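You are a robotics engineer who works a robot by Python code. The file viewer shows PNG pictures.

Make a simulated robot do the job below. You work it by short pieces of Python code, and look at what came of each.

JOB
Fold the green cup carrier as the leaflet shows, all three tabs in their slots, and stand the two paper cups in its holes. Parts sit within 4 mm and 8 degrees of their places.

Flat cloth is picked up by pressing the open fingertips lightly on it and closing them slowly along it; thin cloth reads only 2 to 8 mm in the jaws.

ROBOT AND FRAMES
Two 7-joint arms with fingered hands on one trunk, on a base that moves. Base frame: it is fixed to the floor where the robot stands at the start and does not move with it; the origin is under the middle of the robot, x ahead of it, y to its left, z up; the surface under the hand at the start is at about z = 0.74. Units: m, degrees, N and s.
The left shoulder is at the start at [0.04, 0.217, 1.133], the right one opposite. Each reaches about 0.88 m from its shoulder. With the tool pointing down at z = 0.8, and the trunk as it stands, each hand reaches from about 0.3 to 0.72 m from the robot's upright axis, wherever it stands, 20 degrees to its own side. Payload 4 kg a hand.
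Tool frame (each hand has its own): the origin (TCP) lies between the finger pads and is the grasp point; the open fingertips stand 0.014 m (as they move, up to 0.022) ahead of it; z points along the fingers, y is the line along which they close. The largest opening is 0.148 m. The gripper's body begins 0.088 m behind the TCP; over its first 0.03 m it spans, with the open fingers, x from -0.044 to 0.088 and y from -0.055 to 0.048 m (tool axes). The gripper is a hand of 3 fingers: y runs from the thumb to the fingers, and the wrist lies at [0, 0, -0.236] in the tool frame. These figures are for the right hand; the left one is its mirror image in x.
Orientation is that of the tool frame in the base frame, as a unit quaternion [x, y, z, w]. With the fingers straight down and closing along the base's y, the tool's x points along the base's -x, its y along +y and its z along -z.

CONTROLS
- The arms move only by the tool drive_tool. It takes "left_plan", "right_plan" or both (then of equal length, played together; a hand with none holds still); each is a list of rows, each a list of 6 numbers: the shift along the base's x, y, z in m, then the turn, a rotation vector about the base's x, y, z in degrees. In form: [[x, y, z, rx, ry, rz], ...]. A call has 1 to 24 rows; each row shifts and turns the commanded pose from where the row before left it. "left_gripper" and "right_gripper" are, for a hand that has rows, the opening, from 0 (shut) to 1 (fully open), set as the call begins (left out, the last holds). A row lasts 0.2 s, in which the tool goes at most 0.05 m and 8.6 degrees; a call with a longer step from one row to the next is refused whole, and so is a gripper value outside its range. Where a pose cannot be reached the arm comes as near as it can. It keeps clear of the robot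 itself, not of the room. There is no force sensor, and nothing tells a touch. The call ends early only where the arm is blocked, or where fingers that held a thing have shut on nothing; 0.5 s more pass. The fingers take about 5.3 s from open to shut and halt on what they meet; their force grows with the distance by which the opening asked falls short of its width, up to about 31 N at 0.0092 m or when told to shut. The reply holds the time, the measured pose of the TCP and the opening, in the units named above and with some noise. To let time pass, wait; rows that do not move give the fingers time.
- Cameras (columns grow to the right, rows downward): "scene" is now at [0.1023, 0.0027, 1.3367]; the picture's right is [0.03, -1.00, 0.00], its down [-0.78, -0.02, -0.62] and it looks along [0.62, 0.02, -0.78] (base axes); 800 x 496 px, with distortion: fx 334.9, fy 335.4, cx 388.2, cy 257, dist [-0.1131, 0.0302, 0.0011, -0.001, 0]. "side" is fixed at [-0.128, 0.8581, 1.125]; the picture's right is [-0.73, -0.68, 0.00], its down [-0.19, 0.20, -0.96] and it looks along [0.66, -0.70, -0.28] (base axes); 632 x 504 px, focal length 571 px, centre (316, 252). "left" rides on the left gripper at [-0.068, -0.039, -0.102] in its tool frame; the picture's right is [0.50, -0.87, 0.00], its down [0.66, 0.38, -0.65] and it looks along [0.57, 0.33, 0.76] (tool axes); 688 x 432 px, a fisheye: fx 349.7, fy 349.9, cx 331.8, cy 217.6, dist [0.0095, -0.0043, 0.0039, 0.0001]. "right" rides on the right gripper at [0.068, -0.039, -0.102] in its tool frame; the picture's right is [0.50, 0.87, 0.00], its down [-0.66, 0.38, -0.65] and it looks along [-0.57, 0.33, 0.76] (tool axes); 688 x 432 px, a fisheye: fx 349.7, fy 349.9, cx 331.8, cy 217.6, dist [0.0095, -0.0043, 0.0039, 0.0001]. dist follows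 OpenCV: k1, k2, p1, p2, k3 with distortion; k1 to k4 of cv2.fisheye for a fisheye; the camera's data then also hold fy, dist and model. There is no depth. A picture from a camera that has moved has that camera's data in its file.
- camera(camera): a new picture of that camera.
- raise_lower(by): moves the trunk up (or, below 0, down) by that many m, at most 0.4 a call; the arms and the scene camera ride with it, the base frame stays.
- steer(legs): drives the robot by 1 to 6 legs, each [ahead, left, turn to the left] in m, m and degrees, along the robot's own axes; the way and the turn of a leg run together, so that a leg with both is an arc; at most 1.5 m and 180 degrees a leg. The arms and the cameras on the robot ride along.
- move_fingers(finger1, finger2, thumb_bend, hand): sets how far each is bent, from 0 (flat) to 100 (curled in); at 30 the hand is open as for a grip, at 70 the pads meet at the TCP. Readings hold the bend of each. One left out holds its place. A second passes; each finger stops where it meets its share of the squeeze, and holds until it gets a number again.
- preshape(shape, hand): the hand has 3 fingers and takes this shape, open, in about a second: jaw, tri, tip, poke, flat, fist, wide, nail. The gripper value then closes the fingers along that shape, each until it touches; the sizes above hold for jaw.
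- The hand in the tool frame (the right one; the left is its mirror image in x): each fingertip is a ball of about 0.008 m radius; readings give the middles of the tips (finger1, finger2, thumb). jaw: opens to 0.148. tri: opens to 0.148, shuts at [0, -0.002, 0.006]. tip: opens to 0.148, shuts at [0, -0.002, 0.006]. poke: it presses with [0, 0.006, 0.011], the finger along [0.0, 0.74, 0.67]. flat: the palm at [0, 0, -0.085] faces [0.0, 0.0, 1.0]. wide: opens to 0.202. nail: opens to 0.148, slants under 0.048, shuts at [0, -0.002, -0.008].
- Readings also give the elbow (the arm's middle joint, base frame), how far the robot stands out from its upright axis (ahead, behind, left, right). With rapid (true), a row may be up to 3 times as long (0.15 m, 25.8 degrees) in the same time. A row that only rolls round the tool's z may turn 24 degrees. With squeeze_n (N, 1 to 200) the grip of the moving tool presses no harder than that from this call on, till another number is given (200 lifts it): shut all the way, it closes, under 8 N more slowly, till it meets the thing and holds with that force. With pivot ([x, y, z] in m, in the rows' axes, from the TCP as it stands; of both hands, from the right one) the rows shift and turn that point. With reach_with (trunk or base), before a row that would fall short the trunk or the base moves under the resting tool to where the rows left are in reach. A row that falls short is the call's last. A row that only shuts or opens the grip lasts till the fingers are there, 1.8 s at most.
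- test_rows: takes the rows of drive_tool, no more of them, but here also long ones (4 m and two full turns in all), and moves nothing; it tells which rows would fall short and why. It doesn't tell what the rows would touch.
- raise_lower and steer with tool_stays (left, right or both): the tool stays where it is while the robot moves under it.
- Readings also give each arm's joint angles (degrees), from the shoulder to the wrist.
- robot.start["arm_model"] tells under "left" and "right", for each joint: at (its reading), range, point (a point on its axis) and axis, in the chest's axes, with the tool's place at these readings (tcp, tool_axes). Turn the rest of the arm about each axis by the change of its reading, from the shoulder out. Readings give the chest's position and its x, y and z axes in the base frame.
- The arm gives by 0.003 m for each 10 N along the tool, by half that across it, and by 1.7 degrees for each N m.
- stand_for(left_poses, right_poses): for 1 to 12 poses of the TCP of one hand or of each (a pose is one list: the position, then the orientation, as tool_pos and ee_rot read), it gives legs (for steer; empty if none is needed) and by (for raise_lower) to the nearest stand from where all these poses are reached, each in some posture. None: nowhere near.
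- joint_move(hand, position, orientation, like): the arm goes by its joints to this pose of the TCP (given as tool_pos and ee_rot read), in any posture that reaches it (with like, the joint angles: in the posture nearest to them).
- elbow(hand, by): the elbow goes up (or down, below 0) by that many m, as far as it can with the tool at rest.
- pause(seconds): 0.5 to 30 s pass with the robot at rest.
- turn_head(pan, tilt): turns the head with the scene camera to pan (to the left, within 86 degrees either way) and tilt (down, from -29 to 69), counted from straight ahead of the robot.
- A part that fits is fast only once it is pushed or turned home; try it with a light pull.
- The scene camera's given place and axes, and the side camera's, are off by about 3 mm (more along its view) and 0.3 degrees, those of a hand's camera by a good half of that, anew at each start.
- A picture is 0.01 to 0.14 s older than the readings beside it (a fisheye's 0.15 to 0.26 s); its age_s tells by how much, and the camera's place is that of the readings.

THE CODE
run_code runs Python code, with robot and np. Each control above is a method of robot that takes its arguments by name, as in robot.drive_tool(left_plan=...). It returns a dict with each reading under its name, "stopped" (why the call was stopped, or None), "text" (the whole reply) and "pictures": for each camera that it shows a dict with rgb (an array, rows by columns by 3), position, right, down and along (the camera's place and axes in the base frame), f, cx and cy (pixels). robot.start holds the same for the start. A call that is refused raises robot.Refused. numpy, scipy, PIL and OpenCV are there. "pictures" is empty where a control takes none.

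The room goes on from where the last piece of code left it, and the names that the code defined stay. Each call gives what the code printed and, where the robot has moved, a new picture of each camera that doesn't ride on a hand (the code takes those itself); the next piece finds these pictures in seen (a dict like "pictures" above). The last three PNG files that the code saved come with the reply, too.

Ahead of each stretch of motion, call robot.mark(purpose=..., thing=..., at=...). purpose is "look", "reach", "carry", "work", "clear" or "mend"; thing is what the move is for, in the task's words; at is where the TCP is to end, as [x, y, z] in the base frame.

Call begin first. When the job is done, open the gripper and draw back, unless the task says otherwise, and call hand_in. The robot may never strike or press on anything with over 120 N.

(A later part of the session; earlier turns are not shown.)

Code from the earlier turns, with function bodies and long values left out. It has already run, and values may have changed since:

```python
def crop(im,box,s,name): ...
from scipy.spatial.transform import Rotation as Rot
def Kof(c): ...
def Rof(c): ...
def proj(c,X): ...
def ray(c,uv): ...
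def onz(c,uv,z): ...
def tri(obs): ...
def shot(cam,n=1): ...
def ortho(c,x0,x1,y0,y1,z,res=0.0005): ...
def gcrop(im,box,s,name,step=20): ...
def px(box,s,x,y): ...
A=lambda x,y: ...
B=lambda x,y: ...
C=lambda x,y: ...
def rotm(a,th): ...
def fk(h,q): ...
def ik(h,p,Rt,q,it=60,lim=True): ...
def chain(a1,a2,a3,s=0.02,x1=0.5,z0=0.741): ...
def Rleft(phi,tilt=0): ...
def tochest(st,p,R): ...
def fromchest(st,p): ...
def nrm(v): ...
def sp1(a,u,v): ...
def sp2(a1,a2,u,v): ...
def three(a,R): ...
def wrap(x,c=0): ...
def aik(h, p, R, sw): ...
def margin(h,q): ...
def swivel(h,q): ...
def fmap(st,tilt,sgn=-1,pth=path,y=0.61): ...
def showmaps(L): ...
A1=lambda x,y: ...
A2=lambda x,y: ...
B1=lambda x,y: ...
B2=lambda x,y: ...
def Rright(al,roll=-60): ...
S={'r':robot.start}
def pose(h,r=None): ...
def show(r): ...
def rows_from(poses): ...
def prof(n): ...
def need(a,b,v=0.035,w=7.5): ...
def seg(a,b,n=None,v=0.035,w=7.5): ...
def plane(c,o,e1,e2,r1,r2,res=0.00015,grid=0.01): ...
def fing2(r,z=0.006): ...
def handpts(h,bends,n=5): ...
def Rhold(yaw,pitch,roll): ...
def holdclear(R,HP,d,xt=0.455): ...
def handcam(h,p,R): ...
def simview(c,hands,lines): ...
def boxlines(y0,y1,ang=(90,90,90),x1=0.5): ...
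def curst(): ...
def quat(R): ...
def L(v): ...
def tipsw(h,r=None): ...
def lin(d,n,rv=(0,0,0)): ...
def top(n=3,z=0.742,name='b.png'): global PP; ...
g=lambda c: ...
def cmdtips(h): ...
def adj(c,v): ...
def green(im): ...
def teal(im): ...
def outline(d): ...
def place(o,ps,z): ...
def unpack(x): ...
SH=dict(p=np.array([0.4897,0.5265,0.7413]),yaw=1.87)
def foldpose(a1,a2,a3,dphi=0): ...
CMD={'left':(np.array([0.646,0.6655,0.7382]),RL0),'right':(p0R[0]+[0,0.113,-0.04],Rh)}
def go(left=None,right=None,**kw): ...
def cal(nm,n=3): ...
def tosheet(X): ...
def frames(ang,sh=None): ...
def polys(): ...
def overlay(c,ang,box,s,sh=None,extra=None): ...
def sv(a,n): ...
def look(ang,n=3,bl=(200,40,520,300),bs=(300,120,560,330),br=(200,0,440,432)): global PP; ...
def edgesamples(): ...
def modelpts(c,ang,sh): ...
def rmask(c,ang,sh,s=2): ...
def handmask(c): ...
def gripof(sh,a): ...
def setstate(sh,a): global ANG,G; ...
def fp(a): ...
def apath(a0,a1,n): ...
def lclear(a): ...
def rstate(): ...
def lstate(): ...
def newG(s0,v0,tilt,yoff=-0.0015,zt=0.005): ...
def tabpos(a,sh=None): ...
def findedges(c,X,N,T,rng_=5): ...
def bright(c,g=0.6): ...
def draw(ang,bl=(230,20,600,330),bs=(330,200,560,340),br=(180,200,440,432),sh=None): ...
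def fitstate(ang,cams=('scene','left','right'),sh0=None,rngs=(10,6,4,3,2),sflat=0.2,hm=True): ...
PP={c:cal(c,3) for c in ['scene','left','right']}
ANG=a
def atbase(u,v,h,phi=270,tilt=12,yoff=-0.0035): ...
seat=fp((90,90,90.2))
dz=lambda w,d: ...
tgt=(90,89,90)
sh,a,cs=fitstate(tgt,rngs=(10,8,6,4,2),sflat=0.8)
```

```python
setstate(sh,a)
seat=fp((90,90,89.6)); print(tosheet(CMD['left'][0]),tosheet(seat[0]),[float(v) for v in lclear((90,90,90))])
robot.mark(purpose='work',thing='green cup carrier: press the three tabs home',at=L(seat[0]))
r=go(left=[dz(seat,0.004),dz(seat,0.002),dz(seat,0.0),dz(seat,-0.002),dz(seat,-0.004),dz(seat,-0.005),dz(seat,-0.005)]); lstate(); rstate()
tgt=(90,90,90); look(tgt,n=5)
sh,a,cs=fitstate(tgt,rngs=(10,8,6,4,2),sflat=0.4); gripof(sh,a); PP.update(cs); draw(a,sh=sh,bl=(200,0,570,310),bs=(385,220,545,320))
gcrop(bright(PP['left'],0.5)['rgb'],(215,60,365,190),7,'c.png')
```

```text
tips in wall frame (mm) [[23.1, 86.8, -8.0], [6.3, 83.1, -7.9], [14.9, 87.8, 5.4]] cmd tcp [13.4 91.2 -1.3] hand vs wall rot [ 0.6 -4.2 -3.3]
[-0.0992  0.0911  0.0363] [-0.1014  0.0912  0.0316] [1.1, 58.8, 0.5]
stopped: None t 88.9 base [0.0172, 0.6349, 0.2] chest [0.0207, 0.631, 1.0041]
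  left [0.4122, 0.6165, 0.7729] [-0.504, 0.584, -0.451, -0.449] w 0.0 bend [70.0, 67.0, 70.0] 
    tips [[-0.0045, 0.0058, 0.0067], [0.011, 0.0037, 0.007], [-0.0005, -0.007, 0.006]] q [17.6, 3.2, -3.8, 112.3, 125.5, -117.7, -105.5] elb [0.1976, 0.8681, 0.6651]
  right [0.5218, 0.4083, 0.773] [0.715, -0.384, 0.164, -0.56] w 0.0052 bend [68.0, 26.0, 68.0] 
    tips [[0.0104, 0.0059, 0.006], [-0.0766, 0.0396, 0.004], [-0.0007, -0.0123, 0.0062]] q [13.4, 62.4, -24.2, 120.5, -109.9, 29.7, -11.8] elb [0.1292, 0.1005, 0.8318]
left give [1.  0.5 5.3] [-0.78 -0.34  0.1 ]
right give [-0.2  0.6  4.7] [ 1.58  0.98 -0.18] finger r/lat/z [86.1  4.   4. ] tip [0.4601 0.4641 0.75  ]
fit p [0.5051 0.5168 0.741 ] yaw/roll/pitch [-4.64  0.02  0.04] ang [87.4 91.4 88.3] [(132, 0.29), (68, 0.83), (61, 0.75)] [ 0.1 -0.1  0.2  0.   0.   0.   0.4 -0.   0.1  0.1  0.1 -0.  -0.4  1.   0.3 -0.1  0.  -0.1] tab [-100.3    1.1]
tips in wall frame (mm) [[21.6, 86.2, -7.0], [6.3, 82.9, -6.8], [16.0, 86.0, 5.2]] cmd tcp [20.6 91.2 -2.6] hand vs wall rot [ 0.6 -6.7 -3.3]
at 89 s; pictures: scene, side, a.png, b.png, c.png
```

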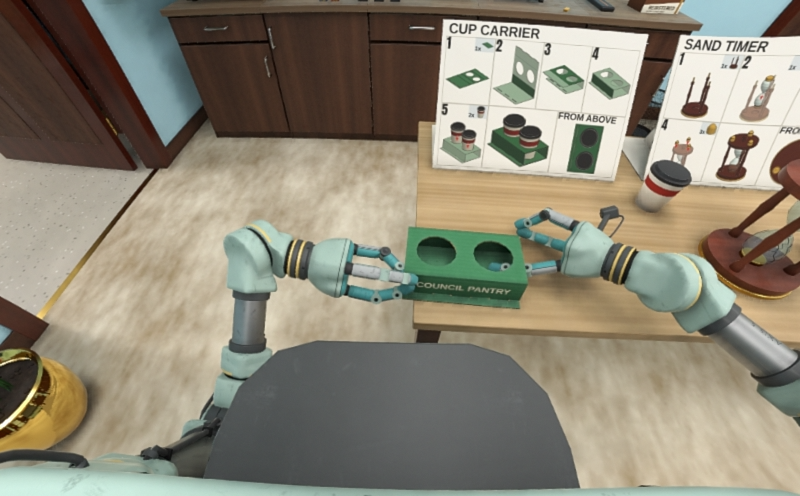

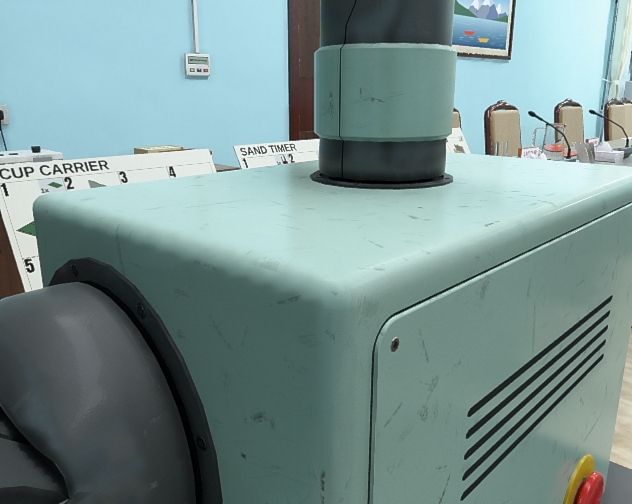

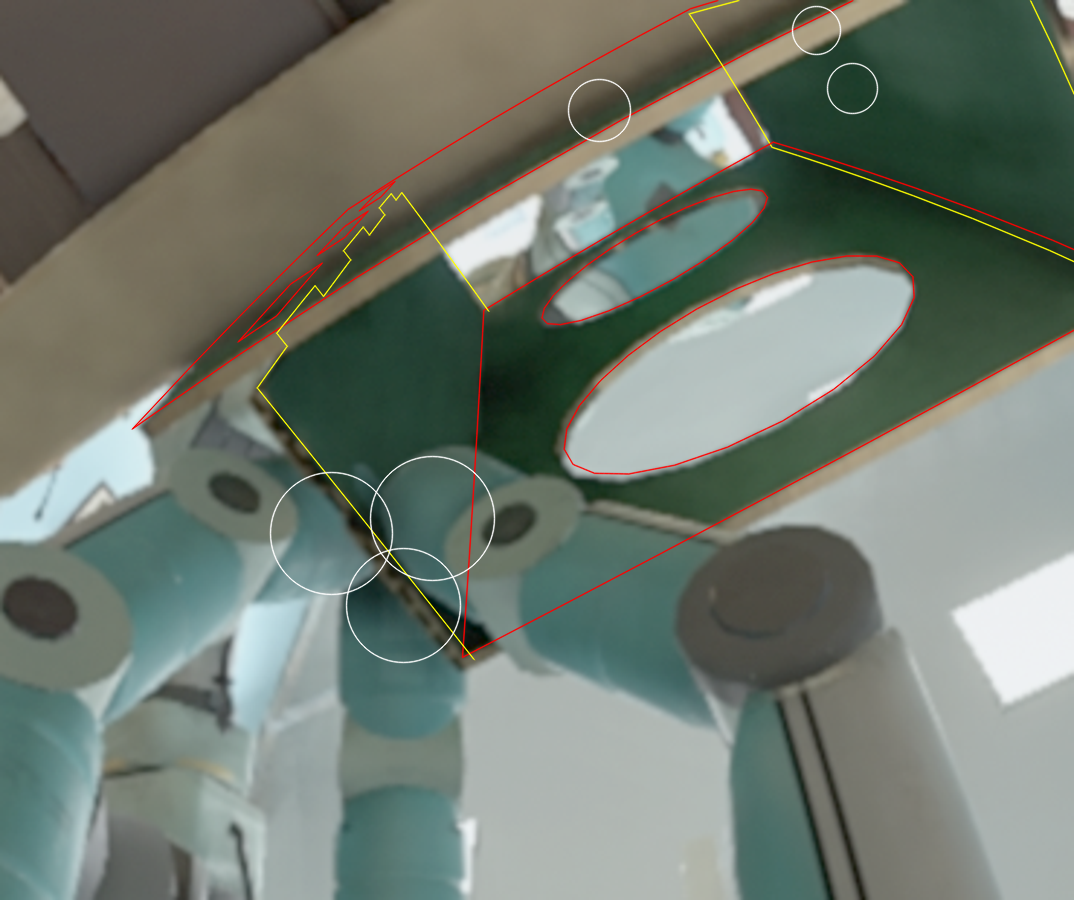

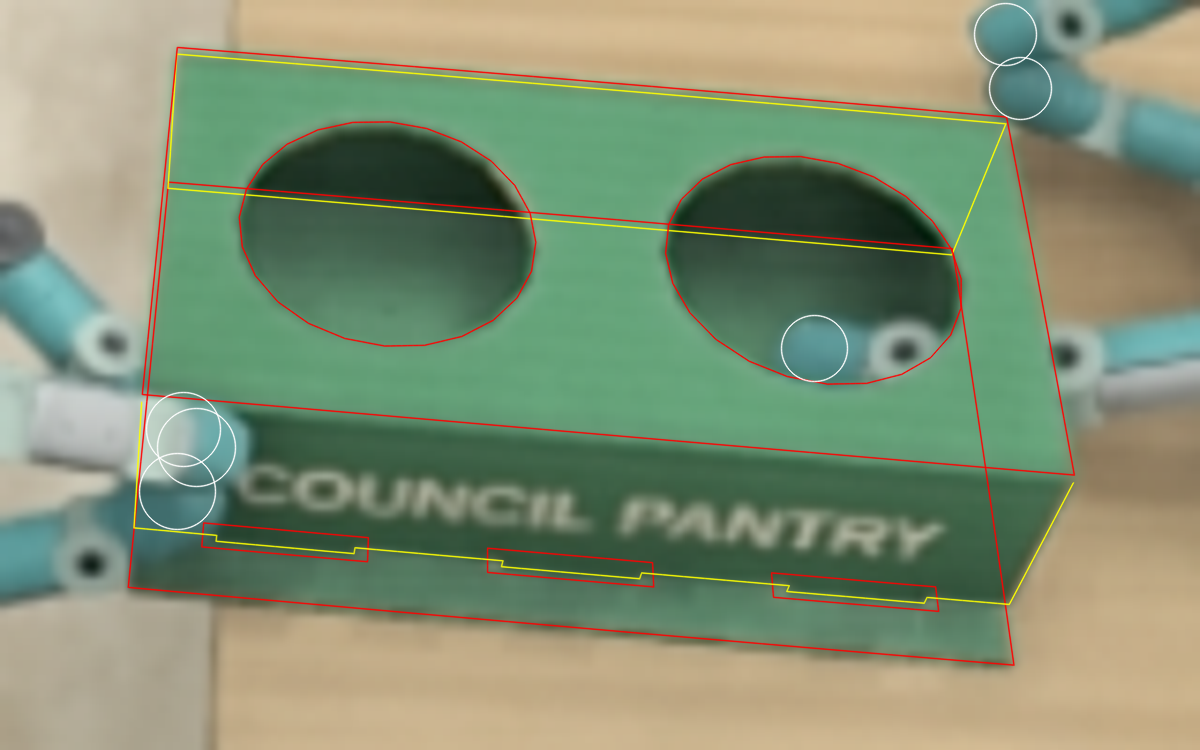

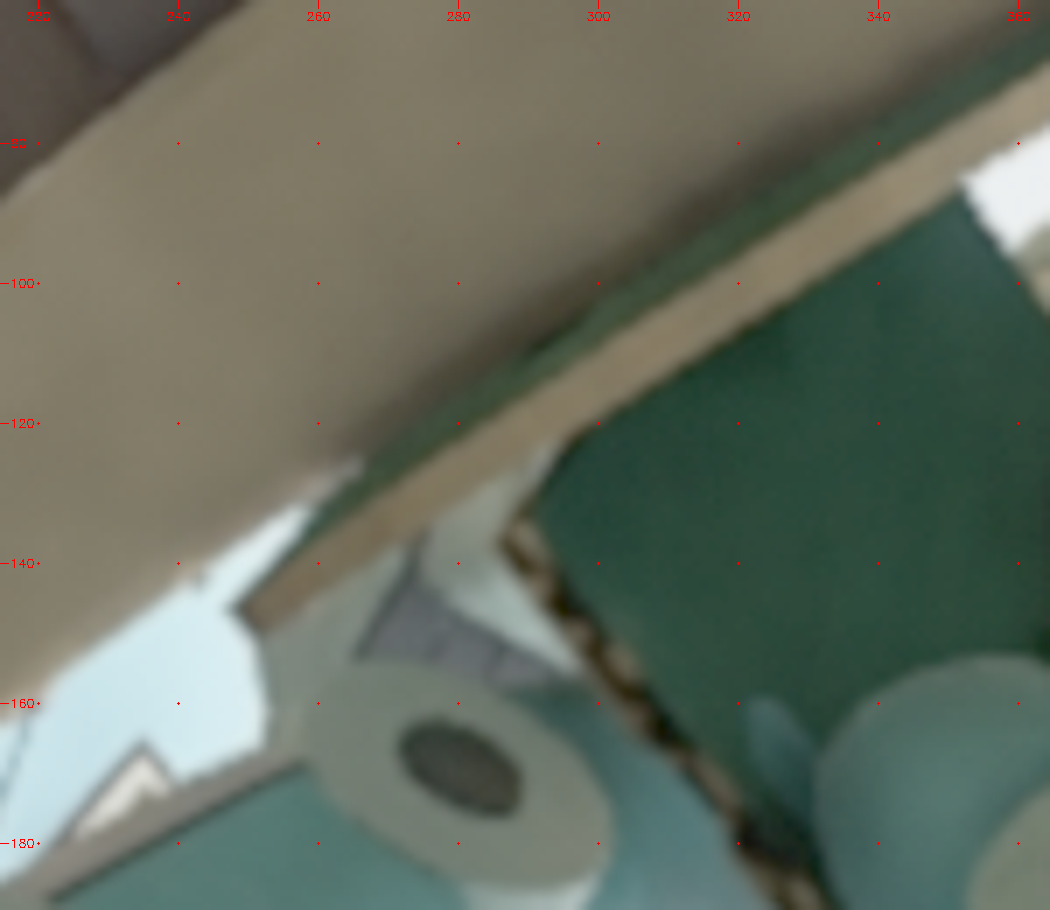

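```python
robot.mark(purpose='mend',thing='green cup carrier: lift the tabs clear',at=L(dz(seat,0.018)[0]))
tgt=(90,80,96)
ps=[dz(seat,0.0),dz(seat,0.005)]+[fp(t) for t in [(90,84,93),(90,81,95),tgt,(90,82,95),(90,85,94)]]
r=go(left=ps); lstate(); rstate()
tgt=(88,87,90); look(tgt,n=5)
sh,a,cs=fitstate(tgt,rngs=(12,8,6,4,2),sflat=0.3); gripof(sh,a); PP.update(cs); draw(a,sh=sh,bl=(200,0,570,310),bs=(385,220,545,320))
gcrop(bright(PP['left'],0.5)['rgb'],(215,60,365,190),7,'c.png')
```

```text
stopped: None t 90.7 base [0.0171, 0.6349, 0.2] chest [0.0211, 0.6324, 1.0028]
  left [0.4125, 0.6155, 0.7824] [-0.51, 0.584, -0.442, -0.451] w 0.0 bend [70.0, 68.0, 70.0] 
    tips [[-0.0065, 0.0061, 0.007], [0.011, 0.0037, 0.007], [-0.0005, -0.007, 0.006]] q [18.8, 4.5, -5.2, 113.5, 125.4, -116.3, -102.8] elb [0.2045, 0.876, 0.6712]
  right [0.522, 0.4083, 0.7729] [0.716, -0.385, 0.164, -0.559] w 0.0052 bend [68.0, 26.0, 68.0] 
    tips [[0.0104, 0.0059, 0.006], [-0.0773, 0.0405, 0.0046], [-0.0007, -0.0123, 0.0062]] q [13.4, 62.5, -24.2, 120.6, -109.8, 29.7, -11.8] elb [0.1272, 0.0989, 0.8368]
left give [ 1.1 -0.4  1.1] [-0.03  0.03 -0.06]
right give [0.  0.6 4.6] [ 1.46  1.11 -0.24] finger r/lat/z [87.2  3.6  4.6] tip [0.4599 0.465  0.749 ]
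fit p [0.5053 0.5164 0.7408] yaw/roll/pitch [-4.57 -0.09  0.3 ] ang [87.5 85.3 88.3] [(132, 0.31), (55, 0.86), (64, 0.84)] [ 0.3  0.   0.  -0.   0.  -0.   1.1  0.6 -0.4 -0.   0.1 -0.2 -0.   0.8  0.8 -0.1  0.  -0.2] tab [-104.4   12. ]
tips in wall frame (mm) [[24.4, 85.9, -4.9], [7.1, 82.3, -6.1], [15.8, 85.5, 6.7]] cmd tcp [16.7 91.7 -1.4] hand vs wall rot [  0.8 -11.8  -3.2]
at 91 s; pictures: scene, side, a.png, b.png, c.png
```

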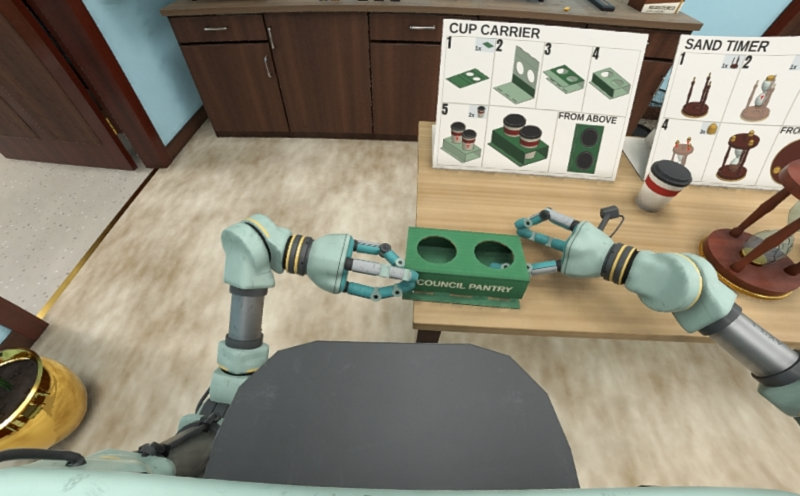

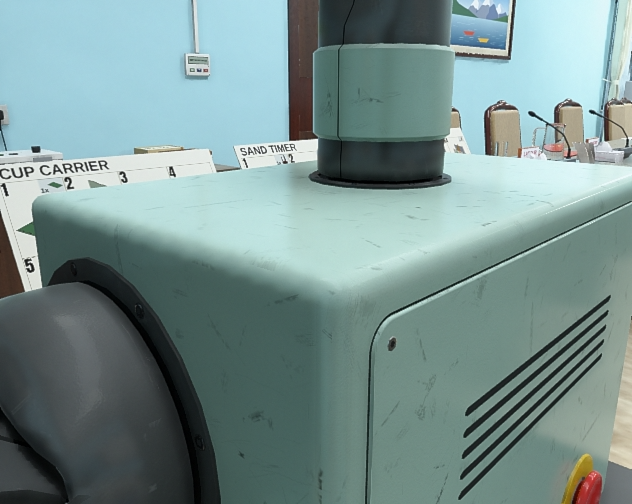

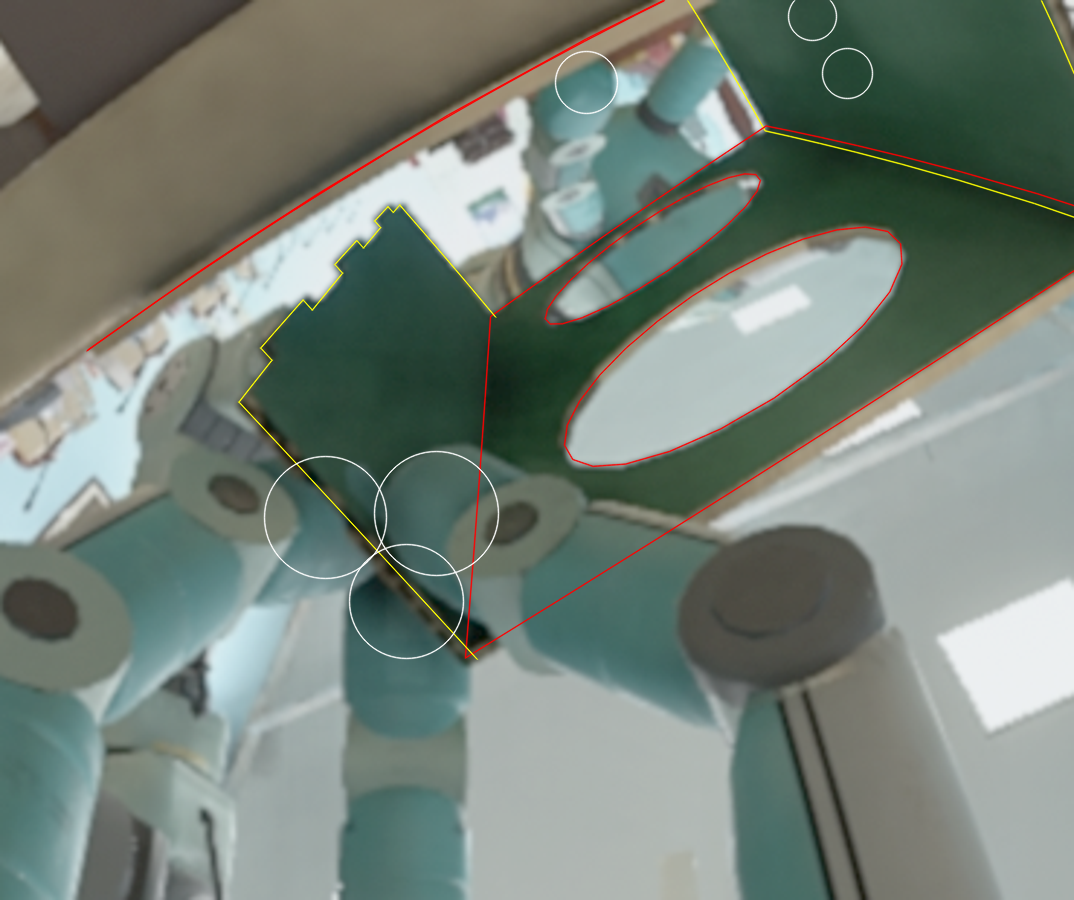

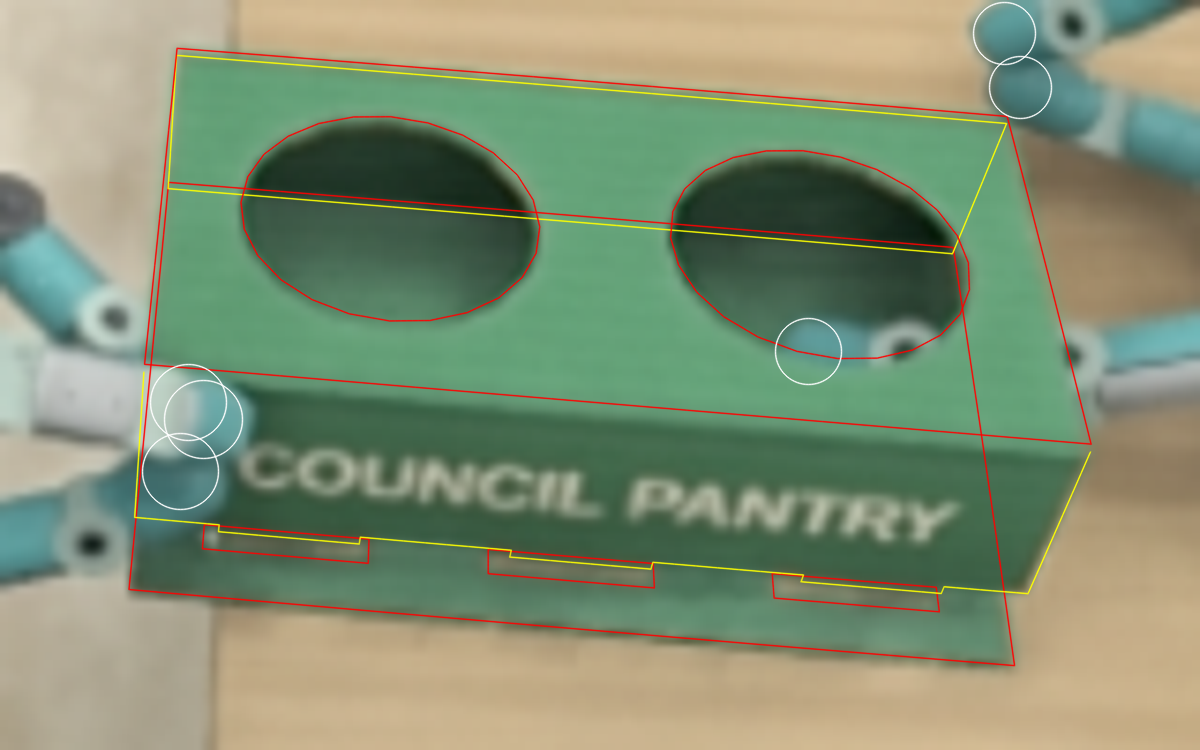

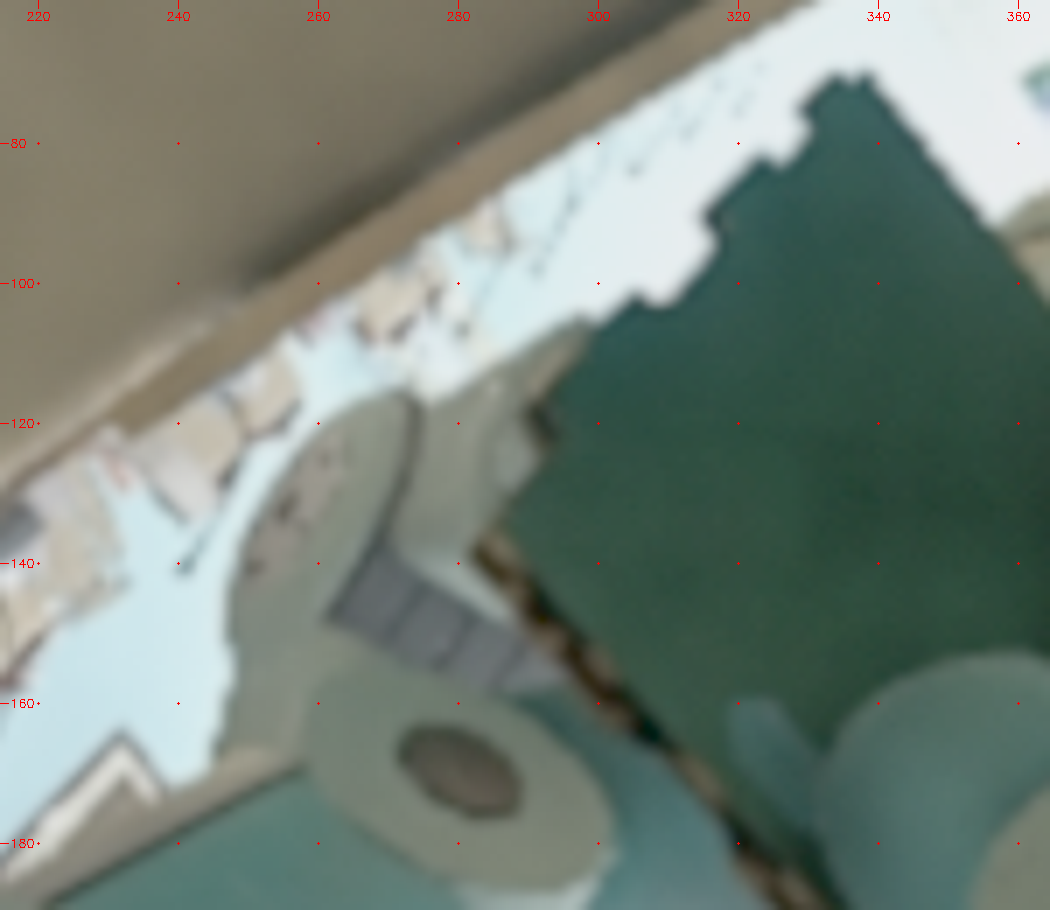

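```python
print(sh, a)
show(S['r'])
```

```text
{'p': array([0.5053, 0.5164, 0.7408]), 'yaw': np.float64(-4.572197572587893), 'roll': np.float64(-0.08620321902181169), 'pitch': np.float64(0.29506832154301665)} [87.5457 85.2762 88.3056]
stopped: None t 90.7 base [0.0171, 0.6349, 0.2] chest [0.0211, 0.6324, 1.0028]
  left [0.4125, 0.6155, 0.7824] [-0.51, 0.584, -0.442, -0.451] w 0.0 bend [70.0, 68.0, 70.0] 
    tips [[-0.0065, 0.0061, 0.007], [0.011, 0.0037, 0.007], [-0.0005, -0.007, 0.006]] q [18.8, 4.5, -5.2, 113.5, 125.4, -116.3, -102.8] elb [0.2045, 0.876, 0.6712]
  right [0.522, 0.4083, 0.7729] [0.716, -0.385, 0.164, -0.559] w 0.0052 bend [68.0, 26.0, 68.0] 
    tips [[0.0104, 0.0059, 0.006], [-0.0773, 0.0405, 0.0046], [-0.0007, -0.0123, 0.0062]] q [13.4, 62.5, -24.2, 120.6, -109.8, 29.7, -11.8] elb [0.1272, 0.0989, 0.8368]
at 91 s; pictures: none, as the robot has not moved
```

```python
look(a,3)
sh,a,cs=fitstate(a,sh0=sh)
PP.update(cs); draw(a,sh=sh,bl=(200,0,570,310),bs=(385,220,545,320))
```

```text
fit p [0.5051 0.5166 0.7407] yaw/roll/pitch [-4.53 -0.03  0.17] ang [87.4 85.4 86.9] [(132, 0.32), (56, 0.9), (69, 0.81)] [ 0.2  0.1 -0.  -0.   0.  -0.   1.2  0.6 -0.3 -0.1  0.1 -0.2 -0.   0.7  0.7 -0.2  0.  -0.2] tab [-105.4   12.2]
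at 91 s; pictures: a.png, b.png, c.png
```

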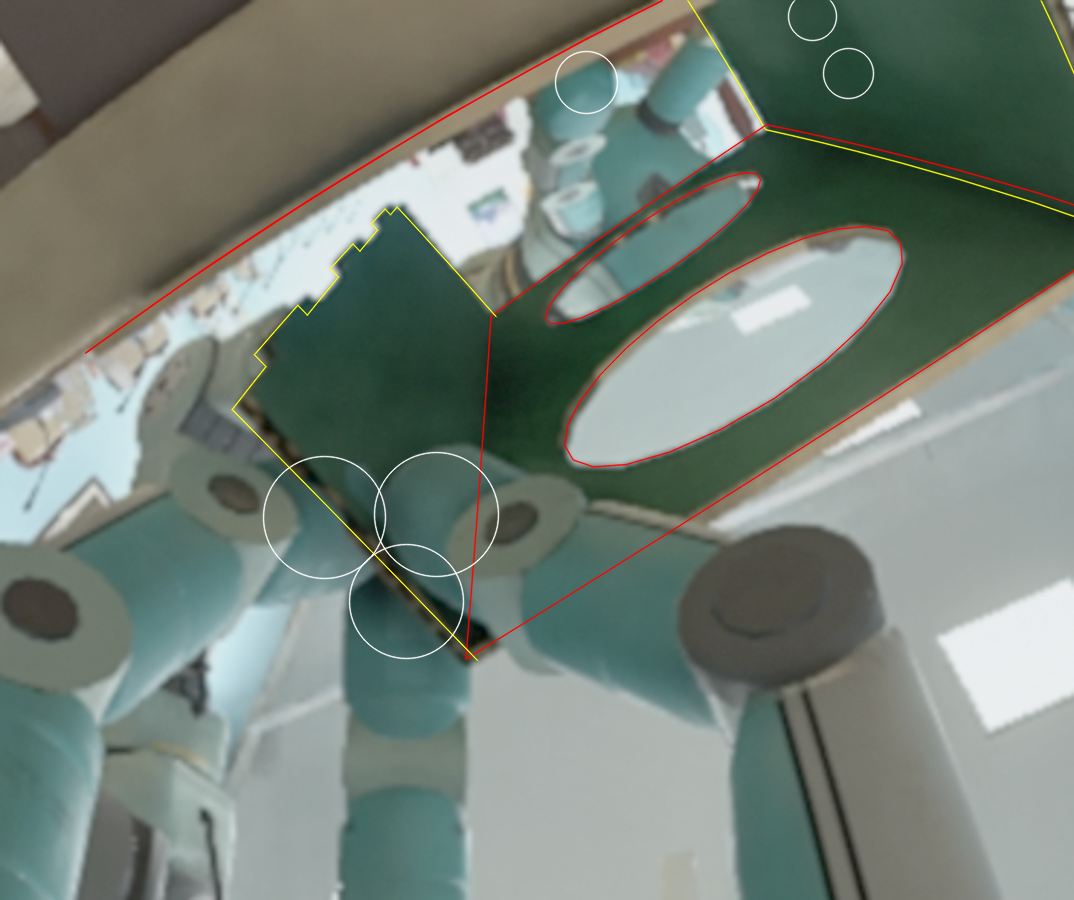

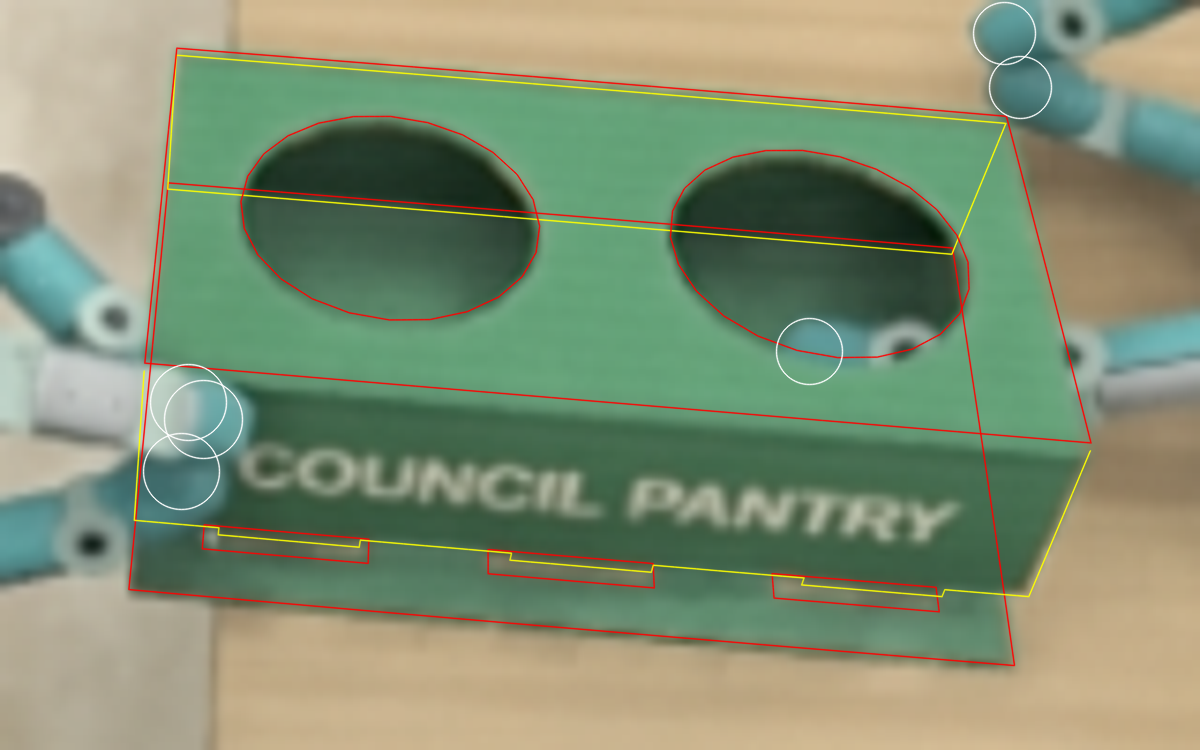

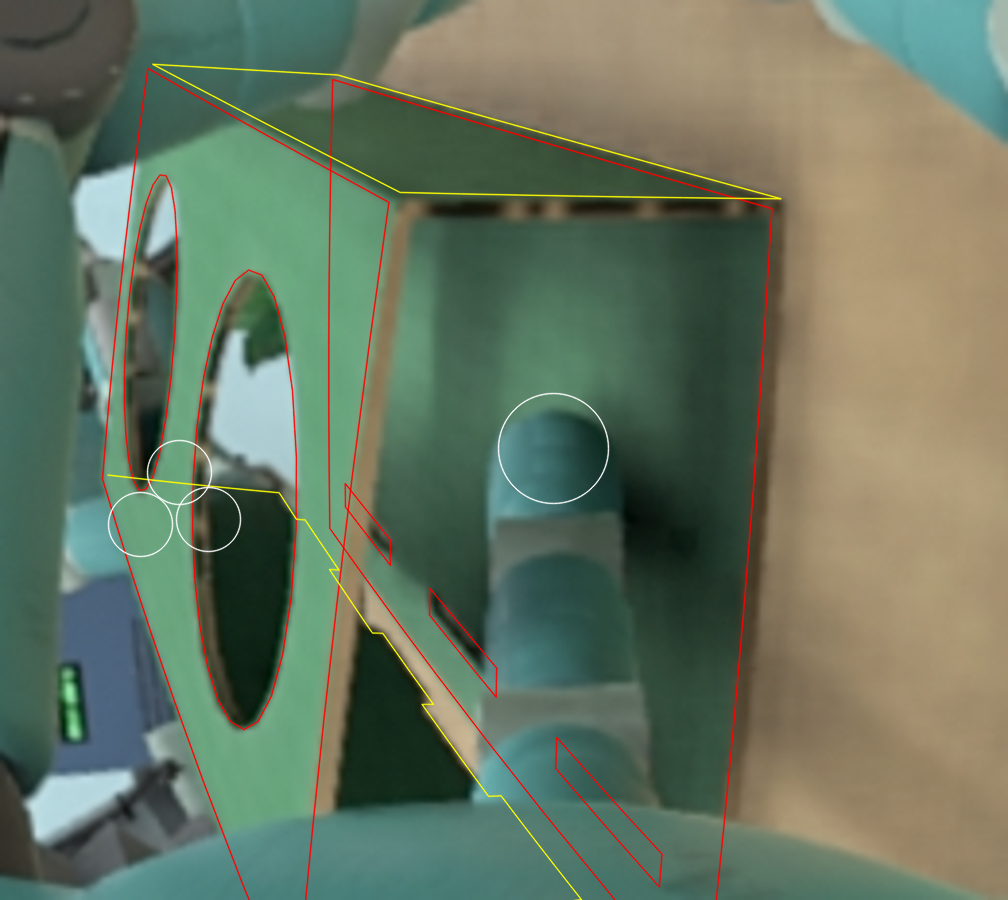

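```python
setstate(sh,a)
for t in [(90,87.3,92.7),(90,90,90)]:
    print(t,tabpos(t),fp(t)[0],np.degrees(Rot.from_matrix(fp(t)[1]@CMD['left'][1].T).as_rotvec()))
print(CMD['left'][0])
from PIL import Image
Image.fromarray(PP['scene']['rgb'].astype(np.uint8)).resize((1600,992),Image.BICUBIC).save('a.png')
```

```text
tips in wall frame (mm) [[24.7, 85.8, -4.3], [7.5, 82.2, -5.9], [15.7, 85.4, 7.0]] cmd tcp [16.9 91.6 -1. ] hand vs wall rot [  0.9 -13.3  -3.2]
(90, 87.3, 92.7) [-99.9   3.7] [0.4118 0.6159 0.7738] [ -0.7717 -10.0802   0.0023]
(90, 90, 90) [-100.   -1.] [0.4117 0.6159 0.7691] [ -0.7717 -10.0802   0.0023]
[0.4114 0.6159 0.7813]
at 91 s; pictures: a.png
```

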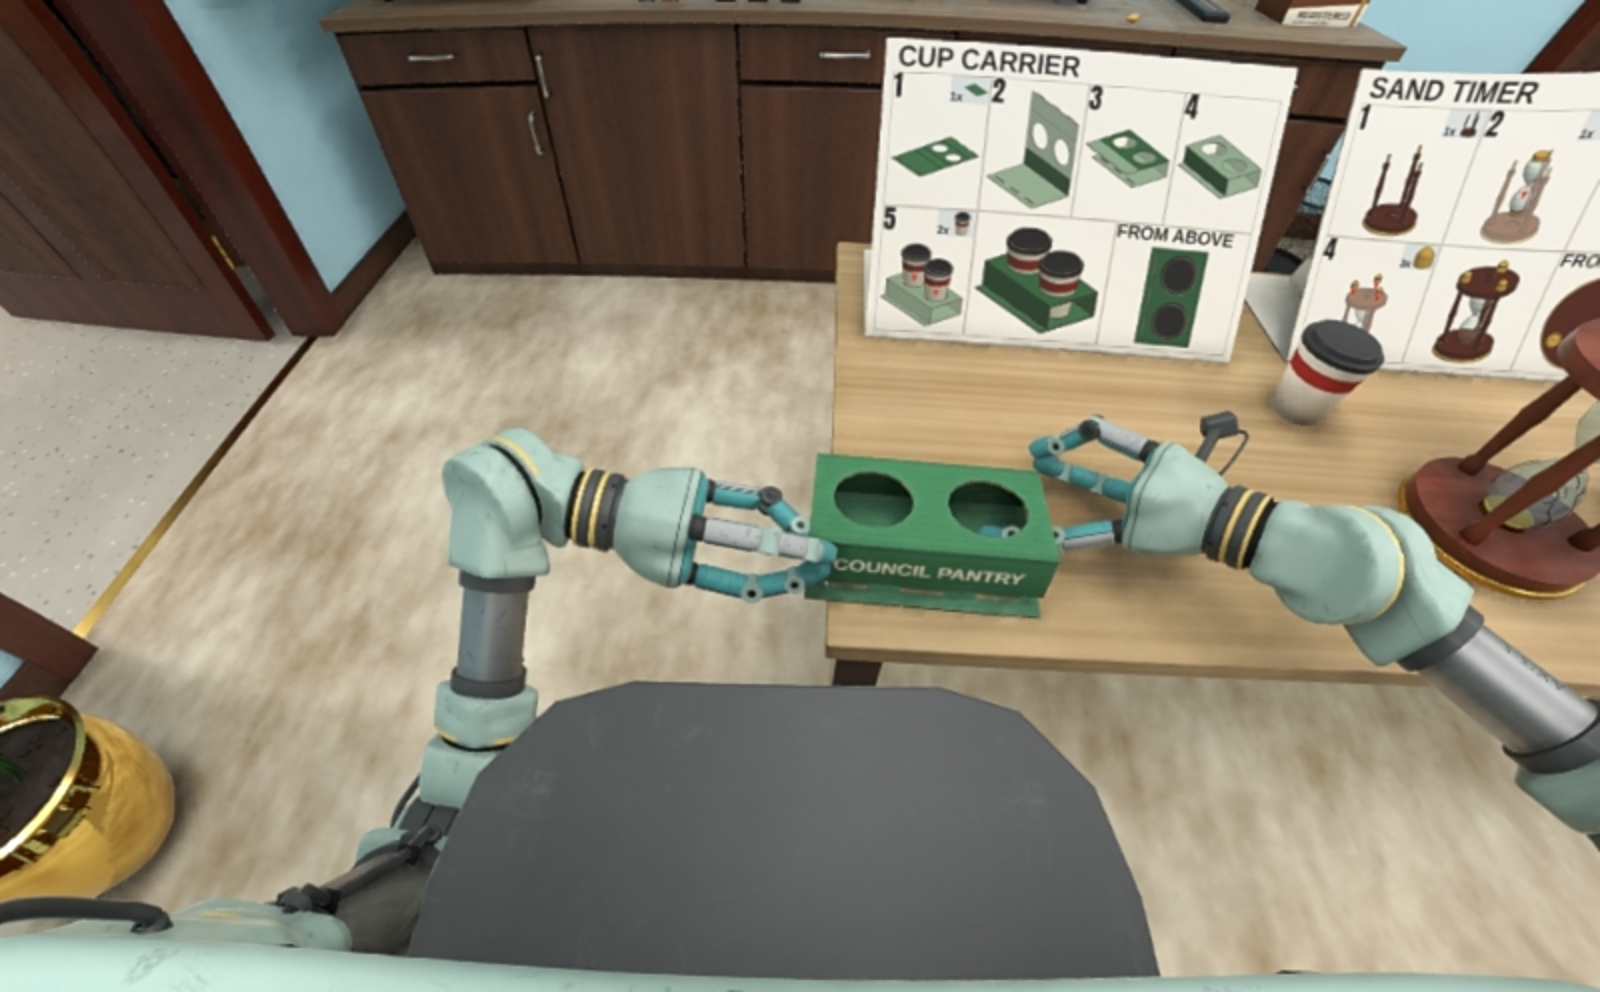

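```python
tg=(90,87.0,93.0)
print(lclear(tg),lclear((90,90,90)))
ps=[fp(x) for x in apath(ANG,tg,5)]
robot.mark(purpose='work',thing='tab wall of the cup carrier, tabs over their slots',at=L(ps[-1][0]))
r=go(left=ps)
look(tg,3)
sh,a,cs=fitstate(tg,sh0=sh)
PP.update(cs); draw(a,sh=sh,bl=(200,0,570,310),bs=(385,220,545,320))
```

```text
[np.float64(3.1), np.float64(59.9), np.float64(-0.7)] [np.float64(-0.8), np.float64(59.9), np.float64(0.4)]
stopped: None t 92.1 base [0.0171, 0.6349, 0.2] chest [0.0211, 0.6322, 1.0026]
  left [0.4121, 0.6168, 0.7747] [-0.466, 0.618, -0.488, -0.403] w 0.0 bend [70.0, 68.0, 70.0] 
    tips [[-0.0065, 0.0061, 0.007], [0.011, 0.0037, 0.007], [-0.0005, -0.007, 0.006]] q [17.0, 1.6, -2.2, 114.2, 124.3, -119.5, -112.4] elb [0.1939, 0.8606, 0.6614]
  right [0.5219, 0.4083, 0.7729] [0.716, -0.385, 0.164, -0.559] w 0.0052 bend [68.0, 26.0, 68.0] 
    tips [[0.0104, 0.0059, 0.006], [-0.0773, 0.0405, 0.0046], [-0.0007, -0.0123, 0.0062]] q [13.4, 62.5, -24.2, 120.6, -109.9, 29.8, -11.7] elb [0.1302, 0.0968, 0.8351]
fit p [0.5053 0.5166 0.741 ] yaw/roll/pitch [-4.63  0.07  0.06] ang [88.3 90.5 94.3] [(134, 0.34), (66, 1.05), (64, 0.94)] [ 0.2 -0.2  0.2  0.   0.   0.  -0.6 -0.6  0.3  0.1  0.  -0.2 -0.3  1.   1.  -0.1  0.1 -0.2] tab [-96.1   1.2]
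at 92 s; pictures: scene, side, a.png, b.png, c.png
```

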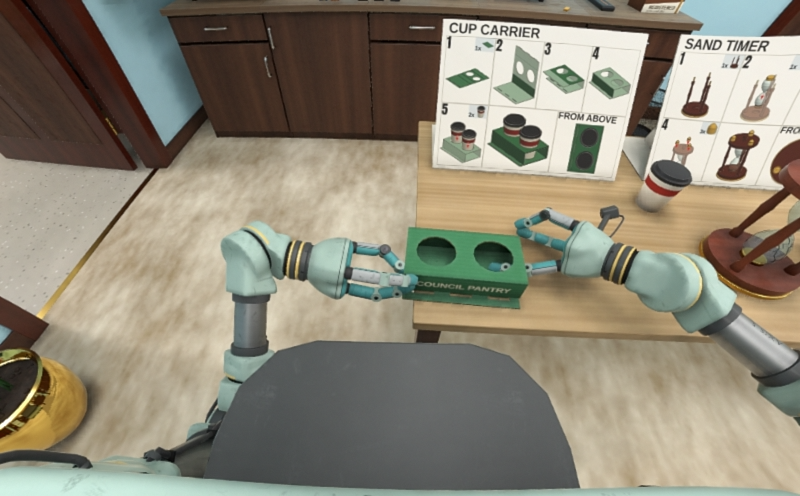

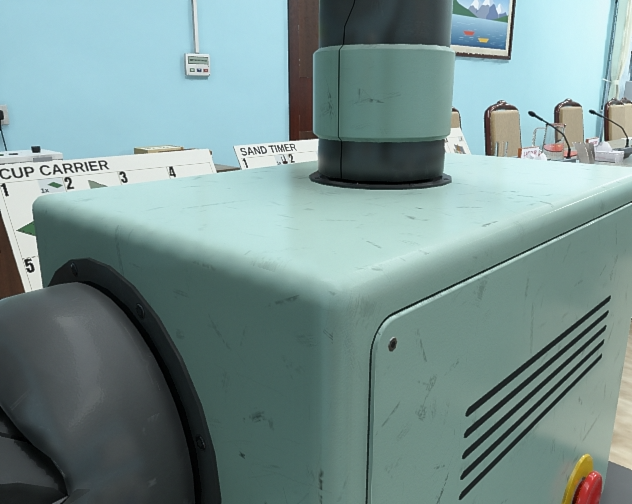

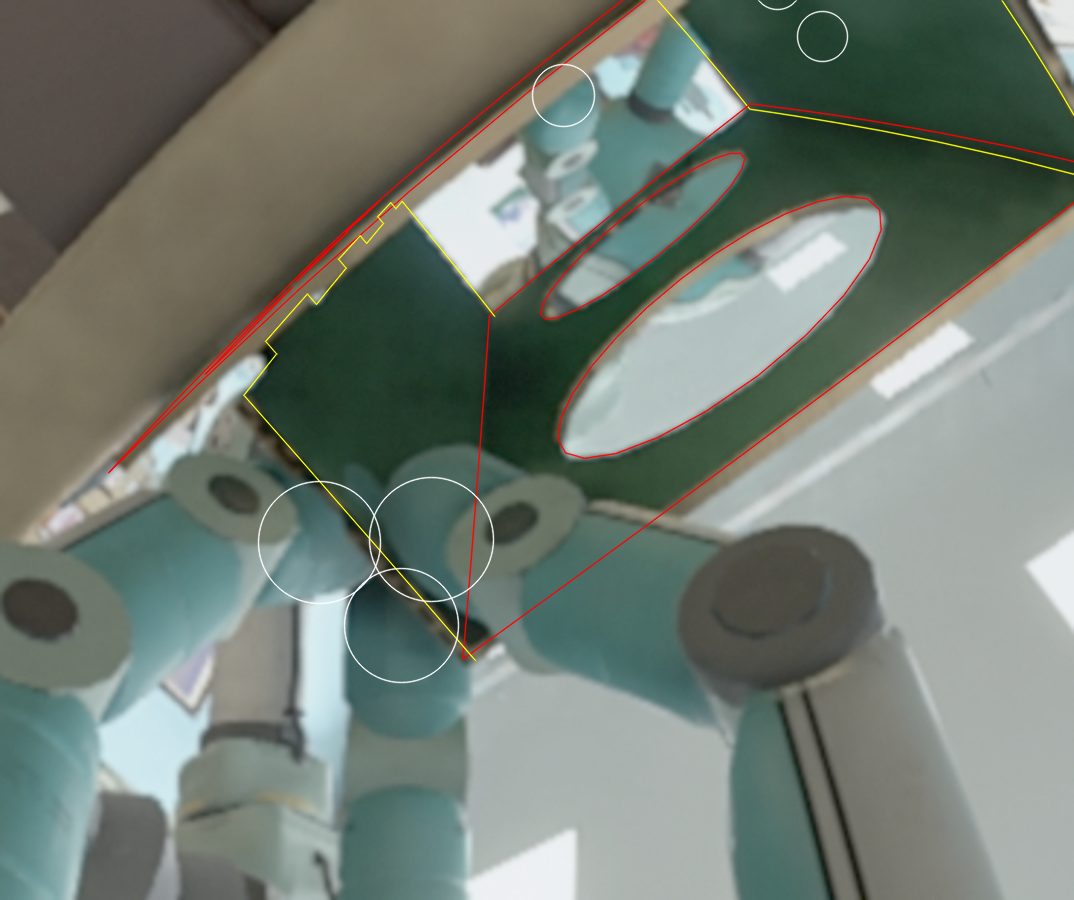

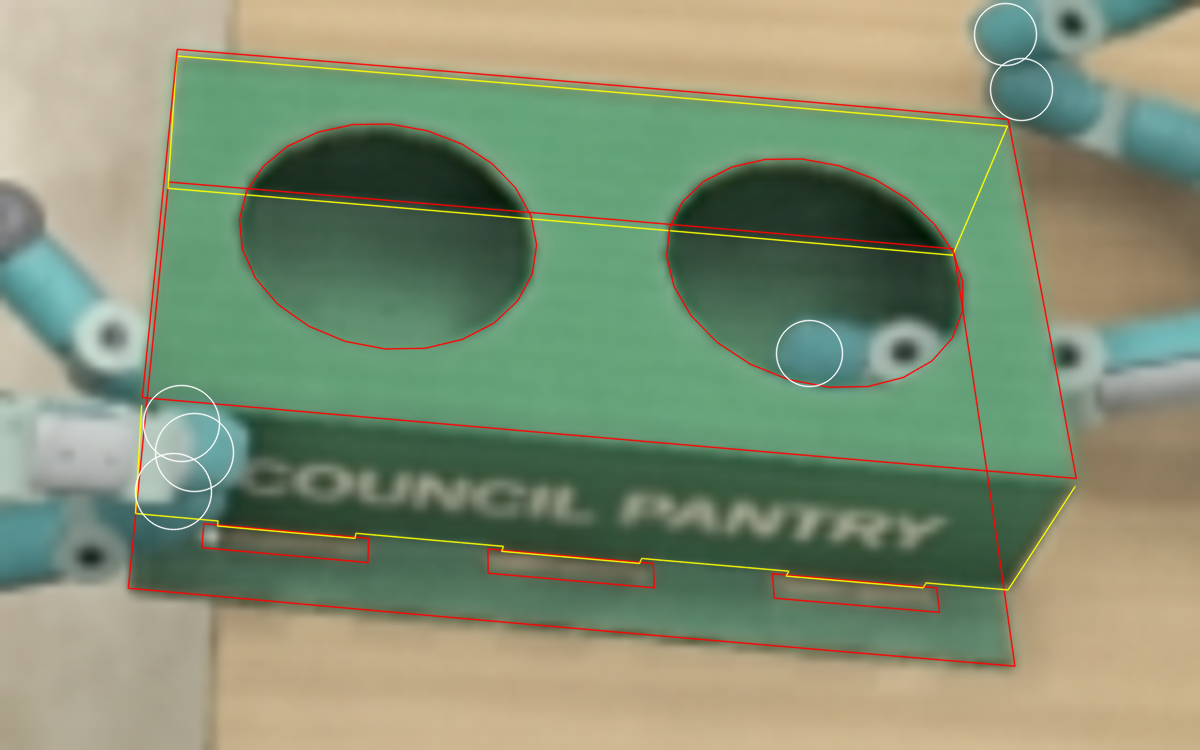

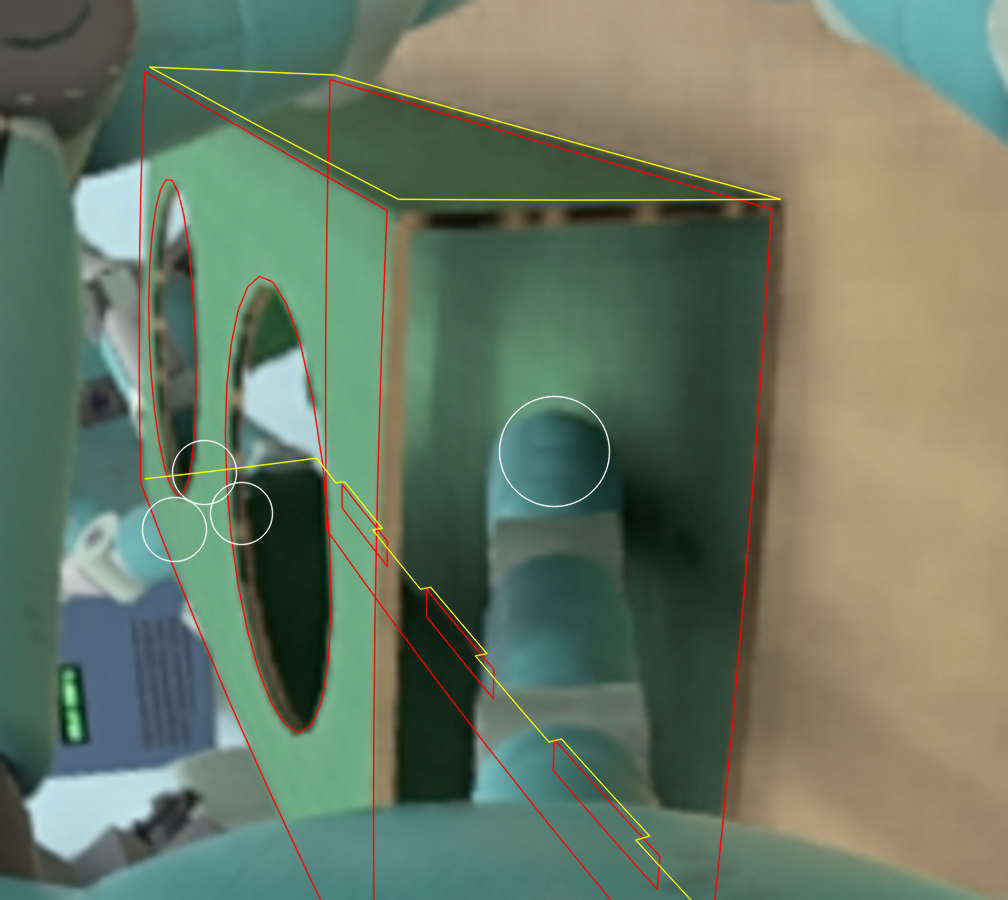

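```python
setstate(sh,a)
tg=(90,88.3,91.7)
print(tabpos(tg),lclear(tg),lclear((90,90,90)))
ps=[fp(x) for x in apath(ANG,tg,3)]
print(ps[-1][0]-CMD['left'][0])
robot.mark(purpose='work',thing='tabs of the cup carrier, over their slots',at=L(ps[-1][0]))
r=go(left=ps)
look(tg,3)
sh,a,cs=fitstate(tg,sh0=sh)
PP.update(cs); draw(a,sh=sh,bl=(200,0,570,310),bs=(385,220,545,320))
gcrop(bright(PP['left'],0.5)['rgb'],(215,40,385,190),6,'c.png')
```

```text
tips in wall frame (mm) [[22.1, 86.9, -7.8], [4.8, 83.4, -8.4], [13.8, 86.6, 4.0]] cmd tcp [13.7 91.5 -3.3] hand vs wall rot [  0.7 -10.2  -3.3]
[-100.    2.] [np.float64(4.3), np.float64(61.3), np.float64(-2.0)] [np.float64(1.8), np.float64(61.3), np.float64(-1.5)]
[-0.002   0.0002  0.001 ]
stopped: None t 92.8 base [0.0171, 0.6349, 0.2] chest [0.0212, 0.6323, 1.0026]
  left [0.4113, 0.6163, 0.7737] [-0.478, 0.609, -0.477, -0.416] w 0.0 bend [70.0, 68.0, 70.0] 
    tips [[-0.0065, 0.0061, 0.007], [0.011, 0.0037, 0.007], [-0.0005, -0.007, 0.006]] q [16.9, 2.3, -2.9, 114.1, 124.6, -118.7, -110.3] elb [0.1924, 0.8628, 0.6598]
  right [0.522, 0.4084, 0.7729] [0.716, -0.384, 0.163, -0.56] w 0.0052 bend [68.0, 26.0, 68.0] 
    tips [[0.0104, 0.0059, 0.006], [-0.0773, 0.0405, 0.0046], [-0.0007, -0.0123, 0.0062]] q [13.5, 62.5, -24.2, 120.6, -109.7, 29.8, -11.8] elb [0.1321, 0.0991, 0.8345]
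fit p [0.5049 0.5166 0.7408] yaw/roll/pitch [-4.62 -0.02 -0.1 ] ang [89.8 88.5 92.1] [(132, 0.29), (64, 0.95), (65, 0.81)] [ 0.2 -0.1  0.1  0.   0.  -0.   0.4  0.6 -1.   0.1  0.   0.1 -0.1  0.9 -0.6 -0.1 -0.  -0. ] tab [-99.4   2. ]
at 93 s; pictures: scene, side, a.png, b.png, c.png
```

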